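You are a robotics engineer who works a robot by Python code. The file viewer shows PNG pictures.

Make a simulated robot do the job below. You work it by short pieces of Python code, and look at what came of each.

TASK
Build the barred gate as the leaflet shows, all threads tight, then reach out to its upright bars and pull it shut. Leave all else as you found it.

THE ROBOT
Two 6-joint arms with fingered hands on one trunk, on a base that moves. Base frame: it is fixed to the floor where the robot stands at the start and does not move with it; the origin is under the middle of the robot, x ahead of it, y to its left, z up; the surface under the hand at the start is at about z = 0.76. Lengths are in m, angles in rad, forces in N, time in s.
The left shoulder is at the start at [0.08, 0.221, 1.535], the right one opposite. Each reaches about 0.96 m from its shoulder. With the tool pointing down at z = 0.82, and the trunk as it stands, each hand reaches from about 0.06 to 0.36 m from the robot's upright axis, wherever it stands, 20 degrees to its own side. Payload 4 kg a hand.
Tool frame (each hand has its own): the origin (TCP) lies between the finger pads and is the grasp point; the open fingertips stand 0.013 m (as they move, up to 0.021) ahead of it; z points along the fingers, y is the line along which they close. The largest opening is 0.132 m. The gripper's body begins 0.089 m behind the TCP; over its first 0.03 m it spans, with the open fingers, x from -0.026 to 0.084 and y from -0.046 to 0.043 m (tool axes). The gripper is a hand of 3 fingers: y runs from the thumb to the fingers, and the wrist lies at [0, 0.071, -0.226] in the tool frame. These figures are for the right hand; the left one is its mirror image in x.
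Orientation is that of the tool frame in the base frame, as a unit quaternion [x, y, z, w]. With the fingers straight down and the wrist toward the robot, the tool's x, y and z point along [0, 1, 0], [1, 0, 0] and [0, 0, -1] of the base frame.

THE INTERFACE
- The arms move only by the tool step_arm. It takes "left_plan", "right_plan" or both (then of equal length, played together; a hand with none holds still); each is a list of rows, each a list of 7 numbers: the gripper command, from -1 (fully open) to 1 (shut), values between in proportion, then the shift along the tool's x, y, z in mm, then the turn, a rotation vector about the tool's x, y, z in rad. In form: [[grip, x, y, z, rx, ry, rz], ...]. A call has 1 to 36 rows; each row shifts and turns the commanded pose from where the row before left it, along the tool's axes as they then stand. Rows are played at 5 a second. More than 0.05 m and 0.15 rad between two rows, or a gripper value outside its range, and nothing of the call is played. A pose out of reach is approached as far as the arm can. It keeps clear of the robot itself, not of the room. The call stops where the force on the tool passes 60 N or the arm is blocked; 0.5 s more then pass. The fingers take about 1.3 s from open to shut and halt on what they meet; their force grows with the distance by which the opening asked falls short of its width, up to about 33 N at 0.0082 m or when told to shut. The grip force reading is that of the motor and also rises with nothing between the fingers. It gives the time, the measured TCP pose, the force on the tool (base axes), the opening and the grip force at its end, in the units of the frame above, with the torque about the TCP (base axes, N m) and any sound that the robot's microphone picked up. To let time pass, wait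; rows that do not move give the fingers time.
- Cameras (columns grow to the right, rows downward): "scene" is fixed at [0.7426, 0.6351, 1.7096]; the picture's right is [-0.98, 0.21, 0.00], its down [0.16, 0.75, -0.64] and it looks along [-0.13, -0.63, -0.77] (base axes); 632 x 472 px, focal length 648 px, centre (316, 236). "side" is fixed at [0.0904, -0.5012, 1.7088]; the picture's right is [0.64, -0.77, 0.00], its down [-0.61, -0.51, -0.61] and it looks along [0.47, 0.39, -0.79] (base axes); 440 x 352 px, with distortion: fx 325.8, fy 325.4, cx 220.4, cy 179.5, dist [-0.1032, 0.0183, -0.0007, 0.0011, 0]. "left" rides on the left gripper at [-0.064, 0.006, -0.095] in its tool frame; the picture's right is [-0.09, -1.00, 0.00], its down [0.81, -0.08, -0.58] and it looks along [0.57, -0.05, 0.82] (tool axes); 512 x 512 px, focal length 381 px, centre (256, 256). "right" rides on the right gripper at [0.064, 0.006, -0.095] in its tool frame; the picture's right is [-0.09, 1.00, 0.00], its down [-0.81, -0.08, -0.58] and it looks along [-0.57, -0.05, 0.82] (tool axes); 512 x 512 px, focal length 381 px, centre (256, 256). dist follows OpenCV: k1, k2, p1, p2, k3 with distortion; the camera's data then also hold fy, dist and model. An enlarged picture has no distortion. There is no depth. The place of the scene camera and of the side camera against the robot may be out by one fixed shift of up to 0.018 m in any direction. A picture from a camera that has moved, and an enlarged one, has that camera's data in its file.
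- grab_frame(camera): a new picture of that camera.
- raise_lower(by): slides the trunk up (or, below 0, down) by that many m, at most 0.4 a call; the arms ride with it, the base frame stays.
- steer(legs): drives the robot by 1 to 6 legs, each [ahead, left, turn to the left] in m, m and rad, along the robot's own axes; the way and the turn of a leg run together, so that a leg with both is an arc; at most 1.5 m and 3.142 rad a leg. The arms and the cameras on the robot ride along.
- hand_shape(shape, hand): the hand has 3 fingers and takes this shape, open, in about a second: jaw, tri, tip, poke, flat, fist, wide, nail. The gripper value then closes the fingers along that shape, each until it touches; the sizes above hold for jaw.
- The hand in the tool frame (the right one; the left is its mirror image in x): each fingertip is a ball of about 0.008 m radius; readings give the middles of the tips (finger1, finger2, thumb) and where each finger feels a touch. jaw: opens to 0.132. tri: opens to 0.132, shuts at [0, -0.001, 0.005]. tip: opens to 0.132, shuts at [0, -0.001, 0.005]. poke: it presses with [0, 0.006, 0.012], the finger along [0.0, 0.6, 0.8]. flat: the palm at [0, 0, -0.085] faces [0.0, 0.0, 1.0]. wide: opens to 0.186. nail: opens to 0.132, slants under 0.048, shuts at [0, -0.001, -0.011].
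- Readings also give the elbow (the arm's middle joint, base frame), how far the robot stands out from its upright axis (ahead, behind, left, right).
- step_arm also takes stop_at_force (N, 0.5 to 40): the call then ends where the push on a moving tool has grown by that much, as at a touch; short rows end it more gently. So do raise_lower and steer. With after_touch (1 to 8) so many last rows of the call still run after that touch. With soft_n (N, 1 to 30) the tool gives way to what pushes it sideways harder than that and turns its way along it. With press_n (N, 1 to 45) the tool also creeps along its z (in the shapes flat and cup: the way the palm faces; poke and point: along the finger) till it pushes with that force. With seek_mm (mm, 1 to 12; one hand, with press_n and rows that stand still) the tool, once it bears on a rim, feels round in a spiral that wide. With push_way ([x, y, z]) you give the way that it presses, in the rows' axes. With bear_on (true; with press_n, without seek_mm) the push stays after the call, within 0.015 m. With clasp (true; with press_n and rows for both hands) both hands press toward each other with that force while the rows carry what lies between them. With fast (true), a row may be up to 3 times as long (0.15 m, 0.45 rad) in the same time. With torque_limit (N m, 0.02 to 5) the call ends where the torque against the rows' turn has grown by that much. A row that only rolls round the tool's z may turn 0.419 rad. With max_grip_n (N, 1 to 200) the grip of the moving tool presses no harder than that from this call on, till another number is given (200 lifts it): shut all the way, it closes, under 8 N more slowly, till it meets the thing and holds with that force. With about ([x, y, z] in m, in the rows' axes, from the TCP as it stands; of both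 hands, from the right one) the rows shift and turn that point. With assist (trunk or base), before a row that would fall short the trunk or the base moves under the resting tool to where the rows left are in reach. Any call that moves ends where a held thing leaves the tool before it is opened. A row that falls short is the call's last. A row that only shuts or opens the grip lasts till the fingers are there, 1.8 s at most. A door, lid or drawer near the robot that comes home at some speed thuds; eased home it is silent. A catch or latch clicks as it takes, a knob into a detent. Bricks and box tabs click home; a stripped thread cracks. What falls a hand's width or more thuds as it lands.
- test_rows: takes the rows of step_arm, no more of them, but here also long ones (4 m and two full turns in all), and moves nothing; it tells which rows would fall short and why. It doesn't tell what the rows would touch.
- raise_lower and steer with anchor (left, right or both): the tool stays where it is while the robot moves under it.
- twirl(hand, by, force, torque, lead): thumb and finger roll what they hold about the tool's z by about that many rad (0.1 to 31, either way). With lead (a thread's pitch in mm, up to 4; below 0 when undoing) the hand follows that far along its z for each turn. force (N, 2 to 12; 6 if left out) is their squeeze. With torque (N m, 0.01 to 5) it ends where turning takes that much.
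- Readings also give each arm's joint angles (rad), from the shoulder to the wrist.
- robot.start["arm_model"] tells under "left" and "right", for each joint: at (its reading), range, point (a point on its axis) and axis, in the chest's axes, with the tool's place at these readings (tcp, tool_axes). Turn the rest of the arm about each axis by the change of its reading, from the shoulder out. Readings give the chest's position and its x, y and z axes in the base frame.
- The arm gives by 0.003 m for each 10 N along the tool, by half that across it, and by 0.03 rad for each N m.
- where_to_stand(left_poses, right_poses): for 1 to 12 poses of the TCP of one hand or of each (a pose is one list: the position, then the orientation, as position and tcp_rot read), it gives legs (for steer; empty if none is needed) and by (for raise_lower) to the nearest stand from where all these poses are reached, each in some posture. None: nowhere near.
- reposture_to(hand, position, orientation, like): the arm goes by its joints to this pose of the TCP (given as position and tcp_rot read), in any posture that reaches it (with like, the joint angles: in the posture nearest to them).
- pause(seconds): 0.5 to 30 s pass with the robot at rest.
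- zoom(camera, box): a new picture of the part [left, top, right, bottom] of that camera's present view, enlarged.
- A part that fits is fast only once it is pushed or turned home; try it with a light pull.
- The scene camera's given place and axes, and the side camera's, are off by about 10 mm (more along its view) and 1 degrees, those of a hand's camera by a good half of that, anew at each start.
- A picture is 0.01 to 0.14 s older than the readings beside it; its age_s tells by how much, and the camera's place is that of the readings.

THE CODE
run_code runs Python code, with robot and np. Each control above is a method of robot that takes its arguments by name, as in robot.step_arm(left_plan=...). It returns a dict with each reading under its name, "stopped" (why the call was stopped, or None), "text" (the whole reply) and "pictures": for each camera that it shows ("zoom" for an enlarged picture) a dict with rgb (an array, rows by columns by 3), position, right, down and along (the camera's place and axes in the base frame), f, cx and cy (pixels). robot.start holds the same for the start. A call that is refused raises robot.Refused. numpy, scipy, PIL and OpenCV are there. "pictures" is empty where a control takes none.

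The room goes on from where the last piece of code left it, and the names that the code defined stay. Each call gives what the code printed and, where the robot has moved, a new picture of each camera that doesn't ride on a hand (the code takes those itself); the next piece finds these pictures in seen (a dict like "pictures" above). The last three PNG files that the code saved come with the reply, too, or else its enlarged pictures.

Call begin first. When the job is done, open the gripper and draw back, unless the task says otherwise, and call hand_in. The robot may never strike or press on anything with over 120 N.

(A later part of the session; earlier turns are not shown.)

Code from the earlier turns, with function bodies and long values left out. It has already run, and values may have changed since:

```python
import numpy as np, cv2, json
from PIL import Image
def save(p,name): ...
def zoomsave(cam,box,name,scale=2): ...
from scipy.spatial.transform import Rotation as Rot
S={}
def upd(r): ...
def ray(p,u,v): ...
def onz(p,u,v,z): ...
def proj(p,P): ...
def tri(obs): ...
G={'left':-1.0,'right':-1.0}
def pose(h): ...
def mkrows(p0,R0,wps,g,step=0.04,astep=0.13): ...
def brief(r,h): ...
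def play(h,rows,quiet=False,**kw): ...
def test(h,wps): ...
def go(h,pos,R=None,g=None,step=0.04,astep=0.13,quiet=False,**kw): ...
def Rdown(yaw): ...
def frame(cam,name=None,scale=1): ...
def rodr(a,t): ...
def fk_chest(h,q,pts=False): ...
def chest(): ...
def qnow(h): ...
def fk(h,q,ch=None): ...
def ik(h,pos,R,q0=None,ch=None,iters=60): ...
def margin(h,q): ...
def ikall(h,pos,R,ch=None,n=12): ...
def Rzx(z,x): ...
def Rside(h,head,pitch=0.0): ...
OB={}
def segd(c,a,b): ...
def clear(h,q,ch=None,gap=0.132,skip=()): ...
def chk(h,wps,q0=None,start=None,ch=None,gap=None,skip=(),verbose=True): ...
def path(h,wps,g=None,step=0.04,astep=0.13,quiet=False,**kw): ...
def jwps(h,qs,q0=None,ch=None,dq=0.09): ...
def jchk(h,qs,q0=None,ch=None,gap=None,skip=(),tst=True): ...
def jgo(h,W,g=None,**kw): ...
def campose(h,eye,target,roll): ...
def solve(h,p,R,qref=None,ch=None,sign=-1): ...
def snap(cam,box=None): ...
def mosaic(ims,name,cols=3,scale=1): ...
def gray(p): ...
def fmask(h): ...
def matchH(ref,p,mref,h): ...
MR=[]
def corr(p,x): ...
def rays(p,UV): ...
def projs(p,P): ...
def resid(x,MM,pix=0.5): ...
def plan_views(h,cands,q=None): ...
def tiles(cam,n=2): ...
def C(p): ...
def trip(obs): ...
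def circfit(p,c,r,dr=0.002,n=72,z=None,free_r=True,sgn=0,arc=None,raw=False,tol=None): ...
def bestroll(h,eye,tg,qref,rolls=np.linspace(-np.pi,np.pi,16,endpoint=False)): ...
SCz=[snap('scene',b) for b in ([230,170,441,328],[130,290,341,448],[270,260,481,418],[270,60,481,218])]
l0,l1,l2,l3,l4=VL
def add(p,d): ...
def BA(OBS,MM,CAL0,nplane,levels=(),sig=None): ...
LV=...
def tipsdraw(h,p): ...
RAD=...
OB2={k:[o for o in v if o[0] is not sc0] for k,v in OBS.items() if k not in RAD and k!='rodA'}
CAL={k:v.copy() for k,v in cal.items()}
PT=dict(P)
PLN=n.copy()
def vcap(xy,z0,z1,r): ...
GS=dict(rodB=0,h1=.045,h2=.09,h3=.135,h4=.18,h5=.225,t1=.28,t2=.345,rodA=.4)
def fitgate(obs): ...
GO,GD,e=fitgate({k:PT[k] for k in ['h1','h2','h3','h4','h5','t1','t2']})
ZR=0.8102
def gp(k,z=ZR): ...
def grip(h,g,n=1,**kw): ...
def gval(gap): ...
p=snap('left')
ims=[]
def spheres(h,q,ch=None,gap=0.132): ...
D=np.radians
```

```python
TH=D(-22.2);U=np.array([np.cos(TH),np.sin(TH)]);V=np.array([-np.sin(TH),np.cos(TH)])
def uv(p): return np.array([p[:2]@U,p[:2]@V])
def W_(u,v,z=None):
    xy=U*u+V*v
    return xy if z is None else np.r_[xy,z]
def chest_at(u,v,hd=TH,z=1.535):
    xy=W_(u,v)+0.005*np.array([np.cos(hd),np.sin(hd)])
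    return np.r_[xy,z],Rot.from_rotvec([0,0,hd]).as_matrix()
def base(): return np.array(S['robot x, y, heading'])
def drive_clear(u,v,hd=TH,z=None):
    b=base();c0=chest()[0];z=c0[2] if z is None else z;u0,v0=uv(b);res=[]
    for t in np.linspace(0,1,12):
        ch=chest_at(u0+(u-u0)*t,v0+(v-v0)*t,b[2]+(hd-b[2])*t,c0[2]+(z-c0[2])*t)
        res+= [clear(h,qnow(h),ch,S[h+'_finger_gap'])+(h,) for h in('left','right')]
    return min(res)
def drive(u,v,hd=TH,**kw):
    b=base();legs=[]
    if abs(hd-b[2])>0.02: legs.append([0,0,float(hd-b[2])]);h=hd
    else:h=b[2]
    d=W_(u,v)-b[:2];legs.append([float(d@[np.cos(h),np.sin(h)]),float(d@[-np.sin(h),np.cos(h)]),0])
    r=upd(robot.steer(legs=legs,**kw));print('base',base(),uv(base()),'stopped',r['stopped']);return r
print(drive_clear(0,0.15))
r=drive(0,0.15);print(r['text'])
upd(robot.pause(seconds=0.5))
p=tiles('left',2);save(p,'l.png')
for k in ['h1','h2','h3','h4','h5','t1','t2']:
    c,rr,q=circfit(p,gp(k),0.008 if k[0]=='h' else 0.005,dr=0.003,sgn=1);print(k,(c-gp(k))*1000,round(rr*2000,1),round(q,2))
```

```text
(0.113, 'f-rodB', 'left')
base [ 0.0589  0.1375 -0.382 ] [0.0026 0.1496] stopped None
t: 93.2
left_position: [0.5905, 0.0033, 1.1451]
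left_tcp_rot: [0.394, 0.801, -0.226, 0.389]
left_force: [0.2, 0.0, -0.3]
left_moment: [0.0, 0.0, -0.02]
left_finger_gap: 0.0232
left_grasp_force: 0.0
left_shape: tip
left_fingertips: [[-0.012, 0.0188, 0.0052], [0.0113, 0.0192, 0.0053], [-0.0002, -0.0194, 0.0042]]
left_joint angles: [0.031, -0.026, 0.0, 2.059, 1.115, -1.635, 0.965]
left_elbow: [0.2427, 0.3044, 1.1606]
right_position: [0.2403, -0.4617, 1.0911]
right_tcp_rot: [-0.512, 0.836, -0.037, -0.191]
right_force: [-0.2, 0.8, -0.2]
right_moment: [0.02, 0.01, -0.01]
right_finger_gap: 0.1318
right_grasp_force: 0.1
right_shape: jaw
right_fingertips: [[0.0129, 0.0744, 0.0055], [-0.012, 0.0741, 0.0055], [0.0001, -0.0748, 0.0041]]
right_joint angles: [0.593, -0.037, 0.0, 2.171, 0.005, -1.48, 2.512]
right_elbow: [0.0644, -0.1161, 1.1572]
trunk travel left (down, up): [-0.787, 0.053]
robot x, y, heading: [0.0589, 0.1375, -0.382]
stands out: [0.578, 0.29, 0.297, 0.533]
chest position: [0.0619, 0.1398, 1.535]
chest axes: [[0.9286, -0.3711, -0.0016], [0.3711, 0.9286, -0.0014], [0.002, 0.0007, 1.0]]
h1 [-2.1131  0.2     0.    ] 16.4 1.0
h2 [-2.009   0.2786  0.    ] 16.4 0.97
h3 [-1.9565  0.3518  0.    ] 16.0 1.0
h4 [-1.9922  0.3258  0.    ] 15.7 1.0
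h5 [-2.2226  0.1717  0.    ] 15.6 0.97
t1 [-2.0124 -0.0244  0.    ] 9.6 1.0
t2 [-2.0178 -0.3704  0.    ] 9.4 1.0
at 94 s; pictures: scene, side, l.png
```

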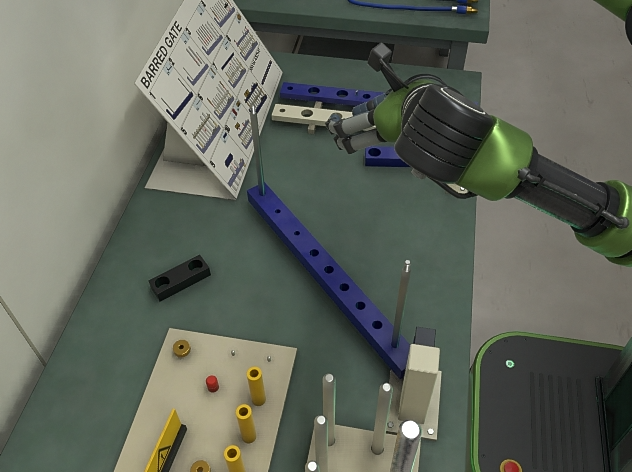

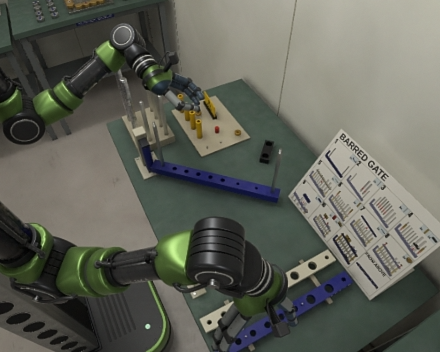

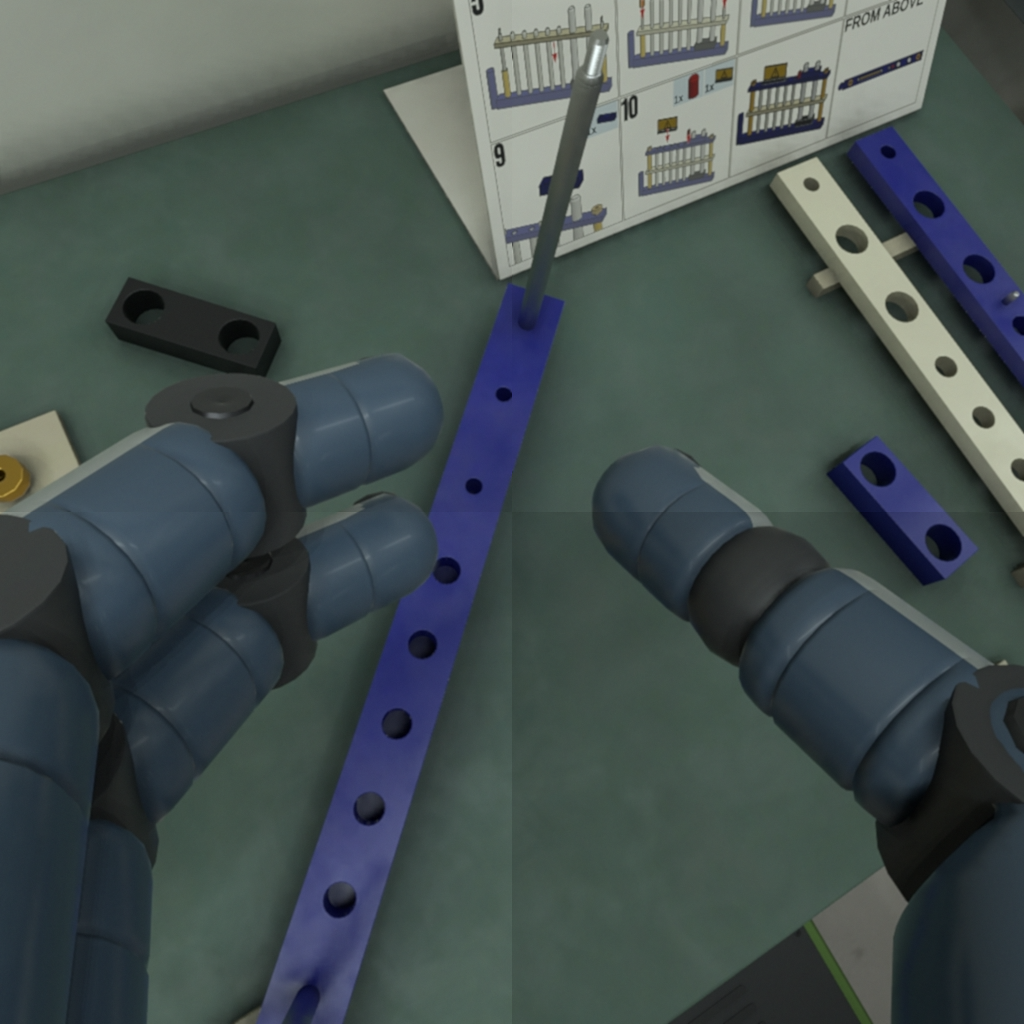

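```python
b=bestroll('right',W_(0.46,-0.02,1.0),gp('t2',0.83),np.array([0.3,-0.1,1.7,1.0,-1.0,0.3]));print(b,clear('right',b[2]))
qobs=b[2]
W,Q=jchk('right',[np.array([0.4,-0.1,2.0,0.6,-1.2,1.2]),qobs])
def armgap(qL=None,qR=None,ch=None):
    A=spheres('left',qnow('left') if qL is None else qL,ch,S['left_finger_gap']);B=spheres('right',qnow('right') if qR is None else qR,ch,S['right_finger_gap'])
    a=np.array([x[0] for x in A]);b=np.array([x[0] for x in B]);d=np.linalg.norm(a[:,None]-b[None],axis=2)-np.array([x[1] for x in A])[:,None]-np.array([x[1] for x in B])[None]
    return round(float(d.min()),3)
print(min(armgap(qR=q) for q in Q))
```

```text
(np.float64(2.6358810225112377), np.float64(-0.7853981633974483), array([ 0.2905,  0.109 ,  1.0987,  1.0038, -1.5577, -0.9546]), array([ 0.5148, -0.1812,  0.9389])) (0.096, 'hand-catch')
rows 39 clear (0.096, 'hand-catch', 38) min|q5| 1.2 end [ 0.5148 -0.1812  0.9389]
every row is in reach
0.235
at 94 s; pictures: scene, side
```

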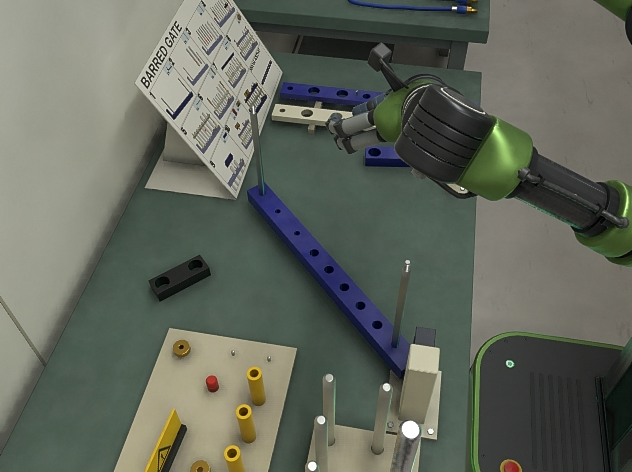

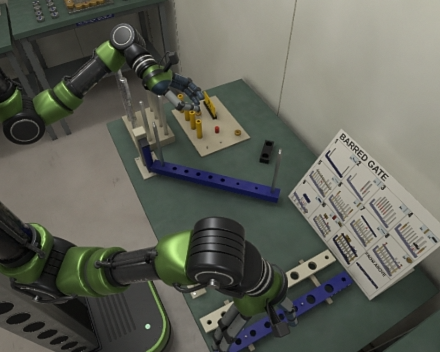

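```python
r=jgo('right',W);upd(robot.pause(seconds=0.5))
def holecheck(p,ks=('h1','h2','h3','h4','h5','t1','t2')):
    out={}
    for k in ks:
        pc=C(p);u_=proj(pc,gp(k));Hh,Ww=p['rgb'].shape[:2]
        if not(10<u_[0]<Ww-10 and 10<u_[1]<Hh-10):continue
        c,rr,q=circfit(p,gp(k),0.008 if k[0]=='h' else 0.005,dr=0.003,sgn=1);print(k,np.round((c-gp(k))[:2]*1000,2),round(rr*2000,1),round(q,2),end=' | ')
        if q>0.75:out[k]=c
    print();return out
p=tiles('right',2);save(p,'r.png');holecheck(p)
YB=D(-150)
def tcp_for(axis_xy,z,yaw,off): return np.r_[np.array(axis_xy[:2])-off*np.array([np.cos(yaw),np.sin(yaw)]),z]
q1=solve('left',tcp_for(PT['TB'],1.11,YB,0.002),Rdown(YB));print(q1)
for pos in ([*PT['TB'][:2],1.025],W_(0.34,0.52,1.08),W_(0.38,0.3,1.08),W_(0.55,0.18,1.08),gp('t2',1.08),gp('t2',1.035)):
    for yaw in (-150,-170):
        q=solve('left',pos,Rdown(D(yaw)));print(yaw,np.round(pos,3),None if q is None else np.round(q,2))
qv=(qnow('left')+q1)/2+np.array([0,0.0,0.25,0,0,0])
W,Q=jchk('left',[qv,q1])
```

```text
right t 102.7 p [ 0.5157 -0.1803  0.9394] F [0.2, -0.1, 0.3] M [0.03, -0.04, 0.0] gap 0.1318 gf 0.1 | stopped: None
   err mm [0.92   0.8814 0.4627] ang 0.0054
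h3 [0.42 0.14] 16.2 0.86 | h4 [0.48 0.03] 16.1 0.97 | h5 [ 0.44 -0.13] 16.1 0.93 | t1 [ 0.32 -0.24] 10.0 0.92 | t2 [ 0.15 -0.25] 10.0 0.88 | 
[ 0.48    0.0209  2.1919 -0.2674 -1.5619 -2.806 ]
-150 [0.613 0.382 1.025] [ 0.48 -0.08  2.03 -0.28 -1.31 -2.73]
-170 [0.613 0.382 1.025] None
-150 [0.511 0.353 1.08 ] [ 0.4  -0.31  2.41 -0.32 -1.47 -2.71]
-170 [0.511 0.353 1.08 ] None
-150 [0.465 0.134 1.08 ] [-0.46 -0.17  2.29 -0.72 -1.87 -2.08]
-170 [0.465 0.134 1.08 ] [-0.43 -0.23  2.34 -0.57 -1.66 -2.34]
-150 [ 0.577 -0.041  1.08 ] [-0.53  0.36  1.64 -0.71 -1.81 -1.95]
-170 [ 0.577 -0.041  1.08 ] [-0.51  0.3   1.73 -0.6  -1.63 -2.24]
-150 [ 0.68  -0.166  1.08 ] [-0.52  0.87  0.75 -0.69 -1.52 -1.72]
-170 [ 0.68  -0.166  1.08 ] [-0.51  0.77  0.95 -0.61 -1.38 -2.06]
-150 [ 0.68  -0.166  1.035] [-0.52  0.91  0.55 -0.7  -1.4  -1.61]
-170 [ 0.68  -0.166  1.035] [-0.51  0.78  0.81 -0.63 -1.27 -1.98]
rows 42 clear (0.047, 'th-TB', 41) min|q5| 1.56 end [0.615  0.3827 1.11  ]
every row is in reach
at 103 s; pictures: scene, side, r.png
```

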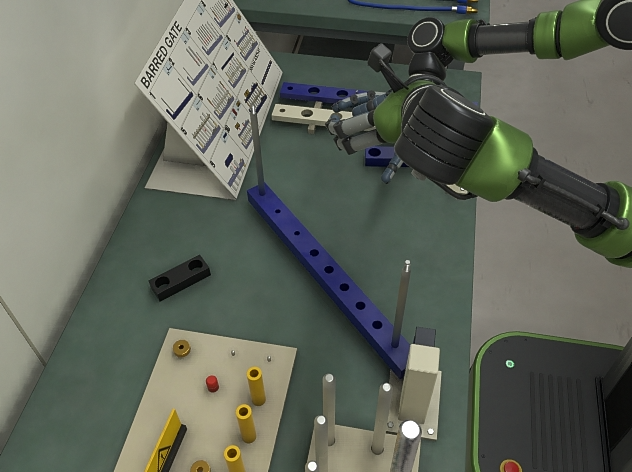

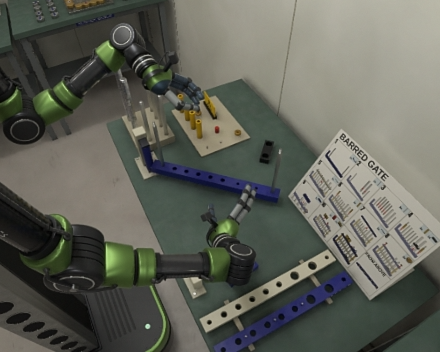

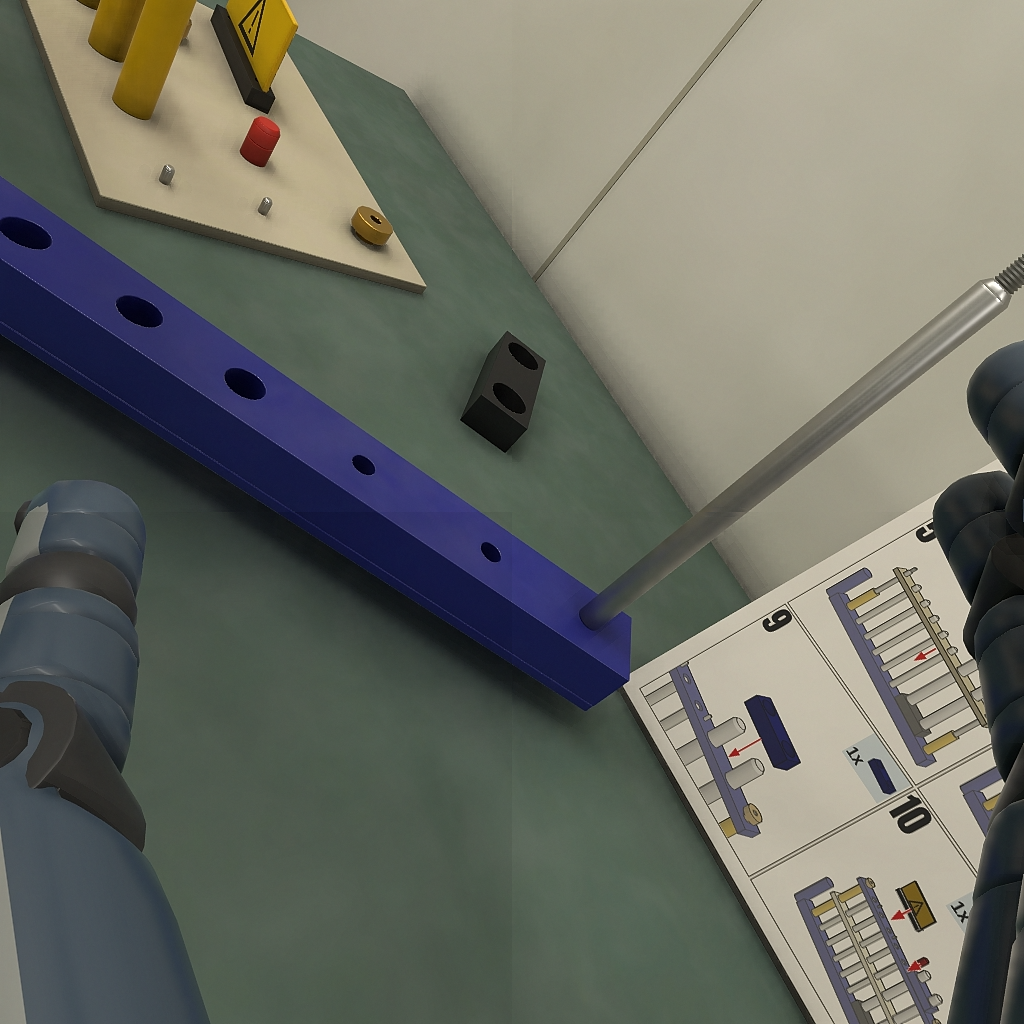

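```python
LOBS=[(o[0],PT[k],o[1],o[2]) for k,v in OB2.items() if k in PT for o in v if o[0]['cam']=='left']
YB=D(-138)
q1=solve('left',tcp_for(PT['TB'],1.10,YB,0.002),Rdown(YB));print(q1)
qv=(qnow('left')+q1)/2+np.array([0,0.0,0.25,0,0,0])
W,Q=jchk('left',[qv,q1],tst=False)
r=jgo('left',W,g=gval(0.05))
def settle(h,pos,R=None,tol=0.0008,n=2,quiet=True):
    for i in range(n):
        p,R0=pose(h)
        if np.linalg.norm(p-pos)<tol and (R is None or (R0.inv()*R).magnitude()<0.004):break
        go(h,pos,R,quiet=True)
    p,R0=pose(h);print('settled err',np.round((p-pos)*1000,1),'' if R is None else np.round((R0*R.inv()).as_rotvec(),4))
settle('left',tcp_for(PT['TB'],1.10,YB,0.002),Rdown(YB))
upd(robot.pause(seconds=0.5))
p=tiles('left',2)
def mark(p,pts,name=None,col=(255,0,0),crop=None,scale=1,circ=()):
    im=p['rgb'].copy();pc=C(p)
    if scale!=1: im=cv2.resize(im,None,fx=scale,fy=scale,interpolation=cv2.INTER_CUBIC)
    for X in pts:
        u_=proj(pc,X)*scale-.5;cv2.drawMarker(im,(int(round(u_[0])),int(round(u_[1]))),col,cv2.MARKER_CROSS,12,1)
    for X,r in circ:
        uv_=projs(pc,np.array([X+r*np.array([np.cos(k),np.sin(k),0]) for k in np.linspace(0,6.283,60)]))*scale
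        cv2.polylines(im,[np.int32((uv_-.5)*16)],True,col,1,cv2.LINE_AA,4)
    if name:Image.fromarray(im).save(name)
    return im
mark(p,[PT['TB'],PT['b5'],PT['b1'],PT['TA']],'l.png');
for k,r_ in(('TB',.0098),('b5',.005),('b1',.005),('b2',.005)):
    c,rr,q=circfit(p,PT[k],r_,dr=0.002,sgn=-1);print(k,(c-PT[k])*1000,round(rr*2000,1),round(q,2))
```

```text
[ 0.4446  0.0254  2.1532 -0.4098 -1.596  -2.6077]
rows 40 clear (0.038, 'th-TB', 39) min|q5| 1.6 end [0.6147 0.383  1.1   ]
left t 113.0 p [0.6161 0.3816 1.0987] F [-0.4, 0.3, -0.3] M [0.02, -0.02, 0.03] gap 0.0503 gf 0.1 | stopped: None
   err mm [ 1.3751 -1.387  -1.3024] ang 0.0039
settled err [0.1 0.6 0.5] [-0.0018  0.0008 -0.0009]
TB [1.9411 3.4454 0.    ] 19.0 0.85
b5 [1.9128 1.4186 0.    ] 10.4 0.49
b1 [ 0.9014 -1.281   0.    ] 9.4 0.51
b2 [0.9066 3.1153 0.    ] 13.5 0.44
at 114 s; pictures: scene, side, l.png
```

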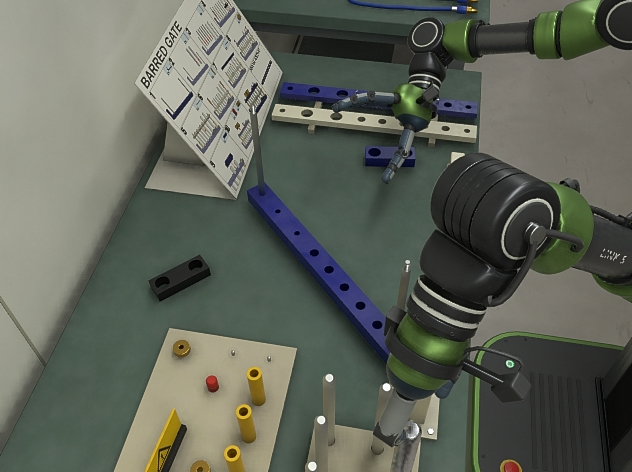

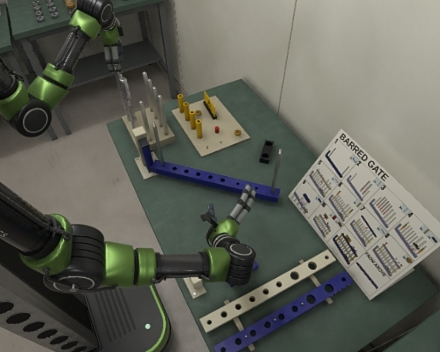

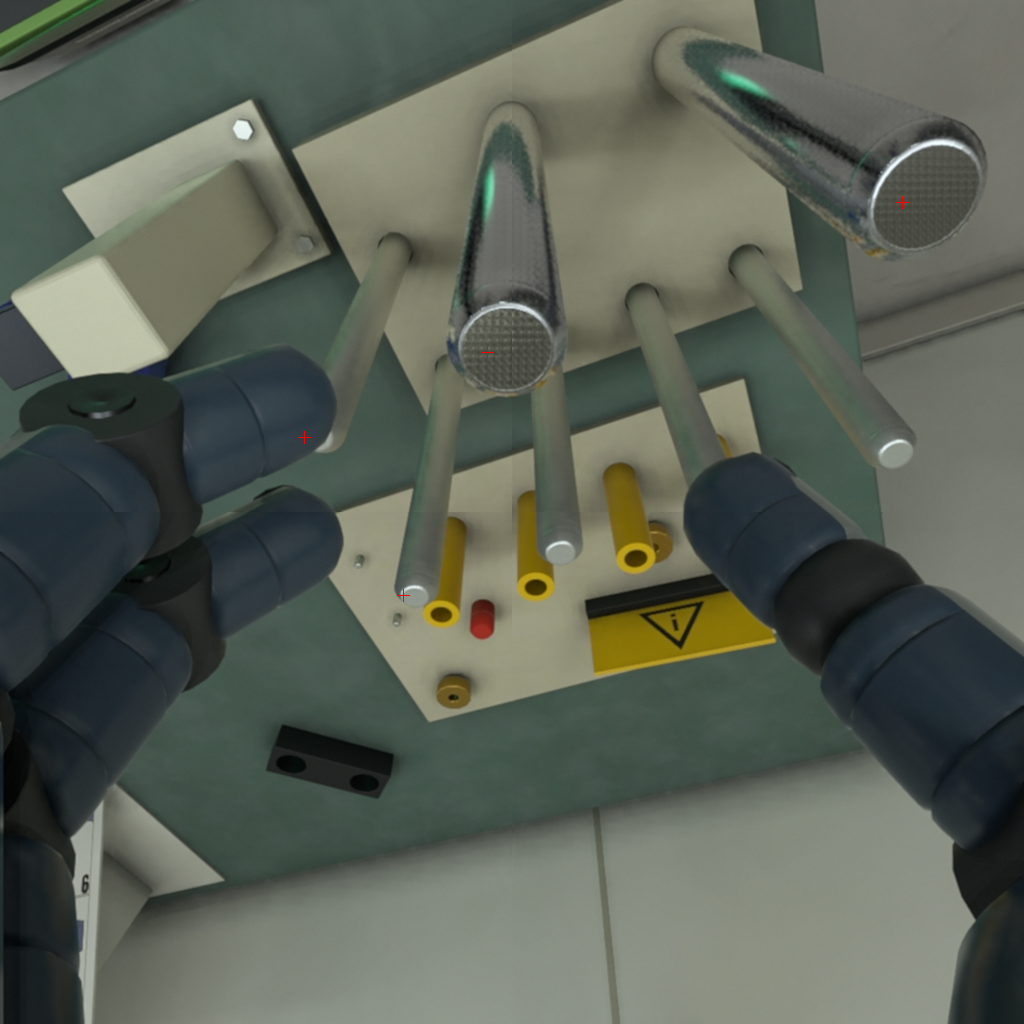

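```python
l5=p;l5['sig']=0.5
ex={}
add_=dict(TB=(506,348),TA=(926,195),b1=(415,596),b2=(560,551),b4=(894,453),sl1=(442,612),sl2=(535,586),sl3=(635,557),nut1=(453,697),blk1=(291,764),blk2=(364,783))
RAD.update(TA=.0097,TB=.0097,b1=.005,b2=.005,b3=.005,b4=.005,b5=.005)
for k,(u_,v_) in add_.items():
    if k in RAD:
        c,rr,q=circfit(l5,onz(C(l5),u_,v_,PT[k][2]),RAD[k],dr=0.002,sgn=-1 if k[0]=='b' and k[1]!='l' or k[0]=='T' else 1)
        w=proj(C(l5),c);print(k,w,round(rr*2000,1),round(q,2))
        if q>0.8 and np.hypot(w[0]-u_,w[1]-v_)<3:u_,v_=w
    OB2[k].append((l5,u_,v_))
sA=snap('scene',[270,350,430,472]);sB=snap('side',[105,55,180,115])
for s_ in(sA,sB,SCz[2]):
    s_['sig']=0.5
    for k in('TA','TB','b1','b2','b3','b4','b5'):
        u_=proj(C(s_),PT[k])
        if not(10<u_[0]<s_['rgb'].shape[1]-10 and 10<u_[1]<s_['rgb'].shape[0]-10):continue
        c,rr,q=circfit(s_,PT[k],RAD[k],dr=0.004,sgn=-1);print(s_['cam'],k,np.round((c-PT[k])*1000,1),round(rr*2000,1),round(q,2),proj(C(s_),c))
ks=('TA','TB','b1','b2','b3','b4','b5')
mosaic([mark(sA,[PT[k] for k in ks]),mark(sB,[PT[k] for k in ks],scale=1.4)],'m.png',2)
```

```text
TB [506.4134 348.2304] 19.0 0.85
TA [925.3775 197.0319] 18.8 0.86
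b1 [414.785  595.7188] 10.0 0.93
b2 [560.402  552.4883] 10.1 0.89
b4 [895.7822 453.9967] 10.4 0.99
sl1 [441.3899 614.8956] 12.1 1.0
sl2 [535.852  587.5788] 12.1 1.0
sl3 [635.9602 558.7089] 12.3 1.0
blk1 [291.4426 764.4034] 24.3 0.99
blk2 [364.3249 782.9888] 24.1 1.0
scene TB [ 0.7 -0.   0. ] 19.2 0.54 [546.6997 307.5772]
scene b1 [-0.3 -0.6  0. ] 9.5 0.82 [236.57   106.9954]
scene b2 [-0.2 -0.5  0. ] 9.4 0.76 [205.1761 269.9852]
scene b3 [-0.4 -0.5  0. ] 9.4 0.76 [170.5779 448.5287]
scene b5 [-0.3 -0.5  0. ] 9.2 0.67 [457.7859 143.1588]
side TA [ 4.8 -0.3  0. ] 22.9 0.49 [77.2906 71.9888]
side TB [-0.4 -0.5  0. ] 20.0 0.62 [108.4303 141.4144]
side b1 [0.9 0.6 0. ] 10.8 0.83 [320.2919 240.589 ]
side b2 [1.2 0.7 0. ] 10.8 0.86 [289.7437 193.8514]
side b3 [1.  0.9 0. ] 10.8 0.83 [260.5349 149.2088]
side b4 [1.3 1.4 0. ] 11.3 0.83 [232.9657 106.9982]
side b5 [0.4 0.7 0. ] 10.1 0.86 [214.7424 273.999 ]
scene b1 [-0.3 -0.5  0. ] 9.7 0.89 [178.5101 351.7849]
scene b5 [-0.3 -0.4  0. ] 9.5 0.79 [349.3551 379.4121]
at 114 s; pictures: m.png
```

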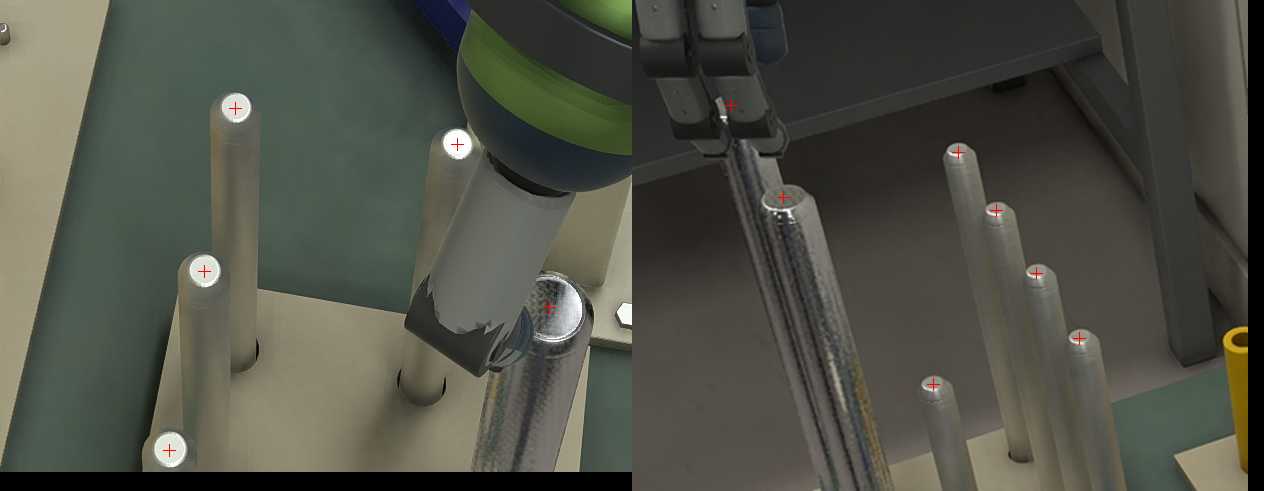

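```python
OB2['b1']+=[(sA,236.57,107.0),(sB,320.29,240.59)];OB2['b2']+=[(sA,205.18,269.99),(sB,289.74,193.85)];OB2['b3']+=[(sA,170.58,448.53),(sB,260.53,149.21)];OB2['b4']+=[(sB,232.97,107.0)];OB2['b5']+=[(sA,457.79,143.16),(sB,214.74,274.0)];OB2['TB']+=[(sB,108.43,141.41)]
OB2['nut1']=[o for o in OB2['nut1'] if o[0] is not l1]
LV=[L for L in LV if 'trayc1' not in L]
cal,P,n,views,vw=BA(OB2,MR,CAL,PLN,LV)
for k in P:print(k,np.round((P[k]-PT[k])*1000,1),end=' | ')
print();print(np.round(vw[:,:3]*1000,1))
```

```text
right [-5.3178 -2.5371 -3.8327] [ 0.2952  0.5581 -0.0091] +- [0.35 0.38 0.68]
left [ 0.8317 -3.2933  7.3928] [-0.3458 -0.3764  0.2918] +- [0.3  0.3  0.77]
scene [-12.9721  14.8361  -0.6679] [ 0.1825 -1.0402  0.1444] +- [0.87 1.07 1.32]
side [ 6.1712 -4.8213  6.5949] [ 0.3503 -0.4531 -0.0576] +- [1.33 1.48 1.12]
view noise 0.3798901949845988 0.04777859759004211
right 14 rms 0.54 worst nut2 2.6 | right 13 rms 0.38 worst nut2 1.0 | right 13 rms 0.42 worst nut2 1.1 | left 16 rms 0.34 worst nut1 1.1 | left 10 rms 0.65 worst nut2 2.3 | left 10 rms 0.28 worst nut1 0.6 | side 8 rms 0.52 worst nut1 1.8 | left 11 rms 0.77 worst nut1 2.4 | left 19 rms 0.43 worst TB 1.5 | left 12 rms 1.45 worst b4 4.7 | side 6 rms 0.66 worst TB 1.4 | scene 4 rms 0.27 worst b1 0.6 | scene 4 rms 0.13 worst h1 0.3 | side 5 rms 0.12 worst h3 0.3 | scene 6 rms 0.14 worst t2 0.4 | scene 10 rms 0.20 worst bb2 0.5 | scene 2 rms 0.30 worst sl1 0.5 | side 4 rms 0.17 worst sl3 0.5 | side 13 rms 0.45 worst u0 1.5 | right 18 rms 0.43 worst bb2 1.1 | right 18 rms 0.49 worst bb1 1.0 | right 7 rms 0.50 worst u5 1.5 | right 8 rms 0.14 worst c5 0.4 | right 6 rms 0.30 worst c5 0.9 | right 7 rms 0.22 worst c5 0.8 | right 8 rms 0.26 worst c5 0.7 | right 6 rms 0.10 worst u8 0.3 | right 5 rms 0.16 worst c8 0.4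 | 
nut1 [ 1.1  1.  -1. ] | nut2 [ 1.1  1.6 -1.1] | TA [ 0.5  1.9 -1. ] | TB [ 0.5  1.7 -1. ] | b4 [ 0.8  1.8 -0.2] | b3 [ 0.7  1.8 -0.5] | b2 [ 0.9  1.7 -0.5] | b1 [ 0.8  1.6 -0.4] | b5 [ 0.6  1.7 -0.6] | rodB [ 0.6  1.3 -0.6] | h1 [ 0.5  1.1 -1.2] | h2 [ 0.6  1.  -1.2] | h3 [ 0.7  0.9 -1.2] | h4 [ 0.7  0.8 -1.2] | h5 [ 0.8  0.7 -1.2] | t1 [ 0.9  0.5 -1.2] | t2 [ 0.9  0.4 -1.2] | sl1 [ 1.   1.4 -1.1] | sl2 [ 1.1  1.6 -1.1] | sl3 [ 1.   1.7 -1.1] | sl4 [ 1.   1.8 -1.1] | blk1 [ 1.4  0.7 -1.2] | blk2 [ 1.4  0.8 -1.2] | bb1 [ 0.2  0.  -0.8] | bb2 [ 0.3  0.  -0.8] | c0 [ 0.  -0.2 -0.5] | c1 [ 0.1 -0.2 -0.5] | c2 [ 0.1 -0.2 -0.5] | c3 [ 0.2 -0.1 -0.5] | c4 [ 0.2 -0.1 -0.5] | c5 [ 0.3 -0.1 -0.5] | c6 [ 0.3 -0.1 -0.5] | c7 [ 0.4 -0.1 -0.5] | c8 [ 0.5 -0.1 -0.5] | u0 [ 0.1 -0.2 -0.5] | u1 [ 0.1 -0.2 -0.5] | u2 [ 0.1 -0.2 -0.5] | u3 [ 0.2 -0.2 -0.5] | u4 [ 0.2 -0.2 -0.5] | u5 [ 0.3 -0.2 -0.5] | u6 [ 0.4 -0.2 -0.5] | u7 [ 0.4 -0.2 -0.5] | u8 [ 0.5 -0.2 -0.5] | 
[[ 0.3  0.1  0.5]
 [ 0.2 -0.2 -0.9]
 [ 0.1 -0.1  0.4]
 [ 0.1  0.4  0.6]
 [ 0.2 -0.  -0.3]
 [ 0.5  0.4  0.1]
 [-0.4  0.   0.4]
 [-0.5 -0.  -0.3]
 [ 0.2 -1.3 -0.4]
 [-0.2  0.  -0.6]
 [ 0.2 -0.2  0.6]
 [ 0.1  0.3  0.3]
 [ 0.1 -0.3 -0.4]
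 [ 0.1  0.  -0.2]
 [ 0.2  0.2  0.5]
 [-0.7  0.2 -0.1]
 [-0.3  0.1  0.1]
 [-0.2 -0.2 -0.5]]
at 114 s; pictures: none, as the robot has not moved
```

```python
dP=P['h3']-PT['h3']
for k in PT:
    if k not in P: PT[k]=PT[k]+dP
CAL={k:v.copy() for k,v in cal.items()};PT.update(P);PLN=n.copy()
GO,GD,e=fitgate({k:PT[k] for k in ['h1','h2','h3','h4','h5','t1','t2']});ZR=float(PT['h3'][2]);print(GO,GD,ZR)
tp=tcp_for(PT['TB'],1.026,YB,0.002)
go('left',tp+[0,0,0.04],Rdown(YB),step=0.02)
go('left',tp,Rdown(YB),step=0.01,stop_at_force=5)
settle('left',tp,Rdown(YB))
r=grip('left',gval(0.03))
r=grip('left',1,n=2,max_grip_n=200);print(r['text'])
```

```text
[0.5464 0.1521] [ 0.3893 -0.9211] 0.8091882471011329
left t 115.2 p [0.6142 0.3847 1.066 ] F [0.5, -0.4, 0.2] M [0.02, 0.01, -0.03] gap 0.0503 gf 0.1 | stopped: None
   err mm [-1.0249 -0.0243  0.    ] ang 0.0039
left t 117.3 p [0.6151 0.3844 1.0246] F [0.3, -0.6, 0.5] M [-0.02, 0.0, 0.02] gap 0.0503 gf 0.0 | stopped: None
   err mm [-0.1249 -0.3243 -1.4   ] ang 0.0092
settled err [ 0.5 -0.6  0. ] [ 0.0016  0.0037 -0.0046]
left t 120.0 p [0.6157 0.384  1.026 ] F [-1.2, 0.2, 0.0] M [-0.02, -0.01, 0.0] gap 0.0314 gf 0.0 | stopped: None
left t 121.9 p [0.6163 0.385  1.0246] F [-0.8, 0.1, 0.1] M [-0.06, 0.07, 0.03] gap 0.0177 gf 32.6 | stopped: None
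t: 121.9
left_position: [0.6163, 0.385, 1.0246]
left_tcp_rot: [0.913, -0.409, -0.004, 0.003]
left_force: [-0.8, 0.1, 0.1]
left_mean force: [-0.5, -0.35, 0.05]
left_moment: [-0.06, 0.07, 0.03]
left_finger_gap: 0.0177
left_grasp_force: 32.6
left_shape: tip
left_fingertips: [[-0.0131, 0.0175, 0.0051], [0.012, 0.016, 0.0051], [0.0, -0.014, 0.0035]]
left_touch: [[-0.0085, 0.0129, 0.0051], [0.0081, 0.0126, 0.0057], [-0.0014, -0.0092, 0.0027]]
left_joint angles: [0.45, -0.054, 0.0, 2.014, -0.41, -1.398, -2.531]
left_elbow: [0.2346, 0.3158, 1.1587]
right_position: [0.5156, -0.1792, 0.9393]
right_tcp_rot: [0.603, 0.433, 0.666, 0.069]
right_force: [0.1, 0.7, 0.9]
right_mean force: [0.38, 0.02, 0.05]
right_moment: [-0.02, -0.02, 0.0]
right_finger_gap: 0.1318
right_grasp_force: 0.0
right_shape: jaw
right_fingertips: [[0.0129, 0.0744, 0.0055], [-0.012, 0.0741, 0.0055], [0.0001, -0.0748, 0.0041]]
right_joint angles: [0.291, 0.099, 0.0, 1.115, 1.007, -1.566, -0.948]
right_elbow: [0.1091, -0.1429, 1.1689]
left joints allow a turn about the tool's z of: [0.349, -1.047]
trunk travel left (down, up): [-0.787, 0.053]
robot x, y, heading: [0.0588, 0.1373, -0.382]
stands out: [0.612, 0.29, 0.494, 0.391]
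chest position: [0.0609, 0.1377, 1.5341]
chest axes: [[0.9285, -0.3713, -0.0019], [0.3713, 0.9285, -0.0003], [0.0019, -0.0004, 1.0]]
at 122 s; pictures: scene, side
```

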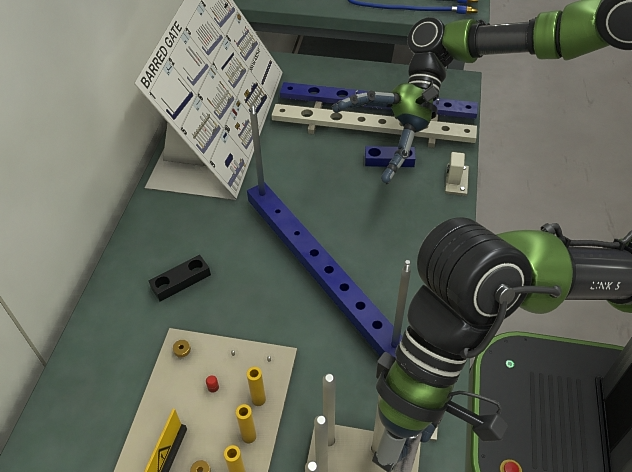

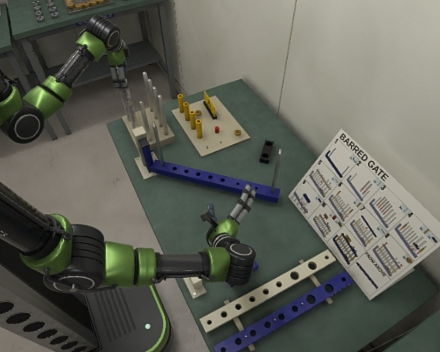

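```python
def rel(h,d,g=None,step=0.02,rot=None,**kw):
    """shift by d in base axes (commanded-relative)"""
    p,R=pose(h)
    rows=mkrows(p,R,[(p+np.array(d,float),R if rot is None else Rot.from_rotvec(rot)*R)],G[h] if g is None else g,step)
    return play(h,rows,**kw)
rel('left',[0,0,0.012],step=0.004,stop_at_force=20)
r=upd(robot.pause(seconds=0.6));print(S['left_force'],S.get('left_mean force'))
rel('left',[0,0,0.04],step=0.008,stop_at_force=8)
r=upd(robot.pause(seconds=0.6));print(S['left_force'],S.get('left_mean force'),S['left_touch'])
def zat(cam,X,half,name=None,scale=1):
    """zoom on the 3D point X with a half-width in m"""
    b=snap(cam);pc=C(b);u_=proj(pc,X);Hh,Ww=b['rgb'].shape[:2]
    hw=half*pc['f']/((np.array(X)-pc['position'])@pc['along']);hw=max(hw,Hh/12);hx=hw*Ww/Hh
    hw=min(hw,Hh/2);hx=min(hx,Ww/2)
    cx=np.clip(u_[0],hx,Ww-hx);cy=np.clip(u_[1],hw,Hh-hw)
    z=snap(cam,[cx-hx,cy-hw,cx+hx,cy+hw])
    if name:
        im=Image.fromarray(z['rgb'])
        if scale!=1:im=im.resize((int(im.width*scale),int(im.height*scale)),Image.LANCZOS)
        im.save(name)
    return z
zat('left',np.r_[PT['TB'][:2],0.83],0.05,'z1.png');
```

```text
left t 123.1 p [0.6151 0.3854 1.0401] F [0.4, -0.2, -3.5] M [-0.05, 0.02, -0.01] gap 0.0176 gf 33.0 | stopped: None
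[-0.2, -0.5, -1.5] [-0.27, -0.58, -2.43]
left t 126.6 p [0.6141 0.3829 1.0784] F [0.1, 0.0, -2.3] M [0.01, 0.0, 0.0] gap 0.0177 gf 33.1 | stopped: None
[0.6, 0.6, -2.4] [-0.18, 0.55, -2.22] [[-0.0078, 0.0134, 0.0048], [0.0075, 0.0122, 0.0034], [-0.0008, -0.0096, 0.0034]]
at 127 s; pictures: scene, side, z1.png
```

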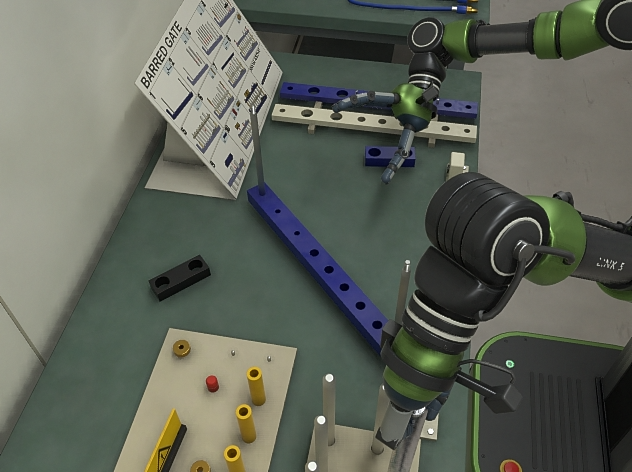

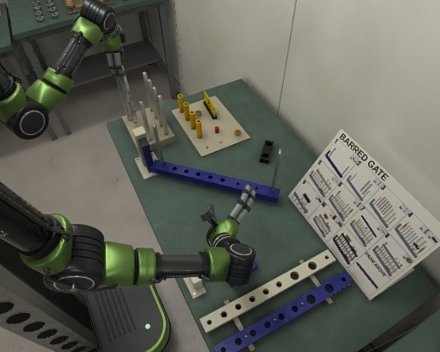

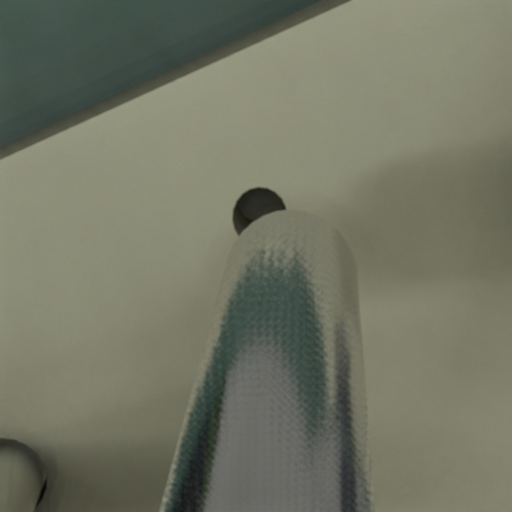

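```python
OB.pop('TB')
YG=D(-165)
def objclear(wps,p0,dz0,dz1,r,skip=()):
    """clearance of a vertical object hanging from the TCP (from dz0 to dz1 below it)"""
    best=(9,None);p=p0
    for p1,_ in wps:
        for t in np.linspace(0,1,25):
            c=p+(np.array(p1)-p)*t;Cc=np.array([c-[0,0,z] for z in np.linspace(dz0,dz1,15)])
            for k,(a,b,rr) in OB.items():
                if k in skip:continue
                tt=np.clip((Cc-a)@(b-a)/max((b-a)@(b-a),1e-12),0,1);d=(np.linalg.norm(Cc-a-tt[:,None]*(b-a),axis=1)-r-rr).min()
                if d<best[0]:best=(round(float(d),3),k)
        p=np.array(p1)
    return best
wpsT=[(W_(0.345,0.535,1.085),Rdown(D(-138))),(W_(0.33,0.40,1.085),Rdown(D(-150))),(W_(0.39,0.27,1.085),Rdown(D(-160))),(W_(0.56,0.17,1.085),Rdown(YG)),(tcp_for(gp('t2'),1.085,YG,0.003),Rdown(YG))]
o=chk('left',wpsT);print(objclear(wpsT,pose('left')[0],0,0.235,0.0125),[armgap(qL=x[4]) for x in o])
print(test('left',wpsT)['text'])
```

```text
err 0.0000 margin 0.19 jump 0.05 minq5 1.55 clear (0.055, 'th-TA') q [ 0.4  -0.24  2.37 -0.44 -1.57 -2.55]
  err 0.0000 margin 0.09 jump 0.09 minq5 1.57 clear (0.121, 'f-rodB') q [-0.13 -0.38  2.48 -0.59 -1.67 -2.29]
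  err 0.0000 margin 0.11 jump 0.07 minq5 1.70 clear (0.076, 'th-rodB') q [-0.53 -0.13  2.27 -0.68 -1.82 -2.17]
  err 0.0000 margin 0.19 jump 0.07 minq5 1.68 clear (0.085, 'th-rodB') q [-0.53  0.35  1.67 -0.64 -1.68 -2.16]
  err 0.0000 margin 0.35 jump 0.13 minq5 1.42 clear (0.061, 'f-rodA') q [-0.51  0.8   0.91 -0.64 -1.42 -1.99]
(0.021, 'rail') [0.292, 0.292, 0.238, 0.149, 0.131]
every row is in reach
left fingertips at the last pose, as now bent (base frame): [[0.668, -0.156, 1.082], [0.675, -0.179, 1.082], [0.701, -0.159, 1.084]]
at 127 s; pictures: scene, side
```

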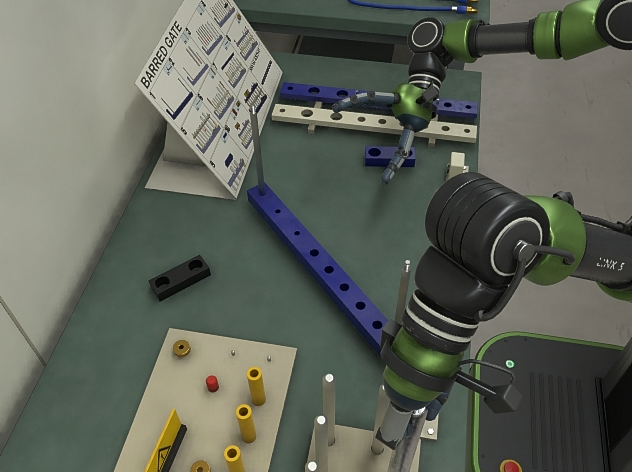

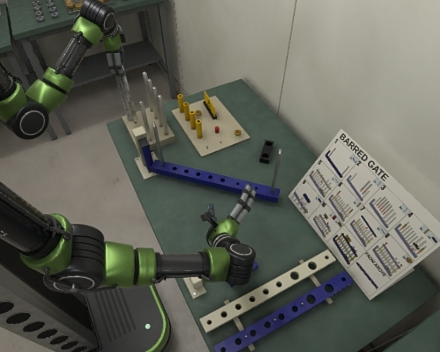

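```python
r=path('left',wpsT,step=0.015,astep=0.05)
upd(robot.pause(seconds=1.0));print(S['left_touch'],S['left_force'])
a=zat('right',gp('t2',0.84),0.045,'z1.png',1.5);b=zat('scene',gp('t2',0.84),0.045,'z2.png',1.5)
p=tiles('right',2);save(p,'r.png')
```

```text
left t 139.7 p [ 0.6877 -0.1637  1.0858] F [0.3, 0.3, -2.0] M [0.02, 0.01, 0.0] gap 0.0171 gf 32.9 | stopped: None
   err mm [4.0646 1.159  0.8   ] ang 0.0035
[[-0.0083, 0.0121, 0.0031], [0.0088, 0.0108, 0.0041], [0.0002, -0.0102, 0.0032]] [0.0, 0.0, -1.3]
at 141 s; pictures: scene, side, z1.png, z2.png, r.png
```

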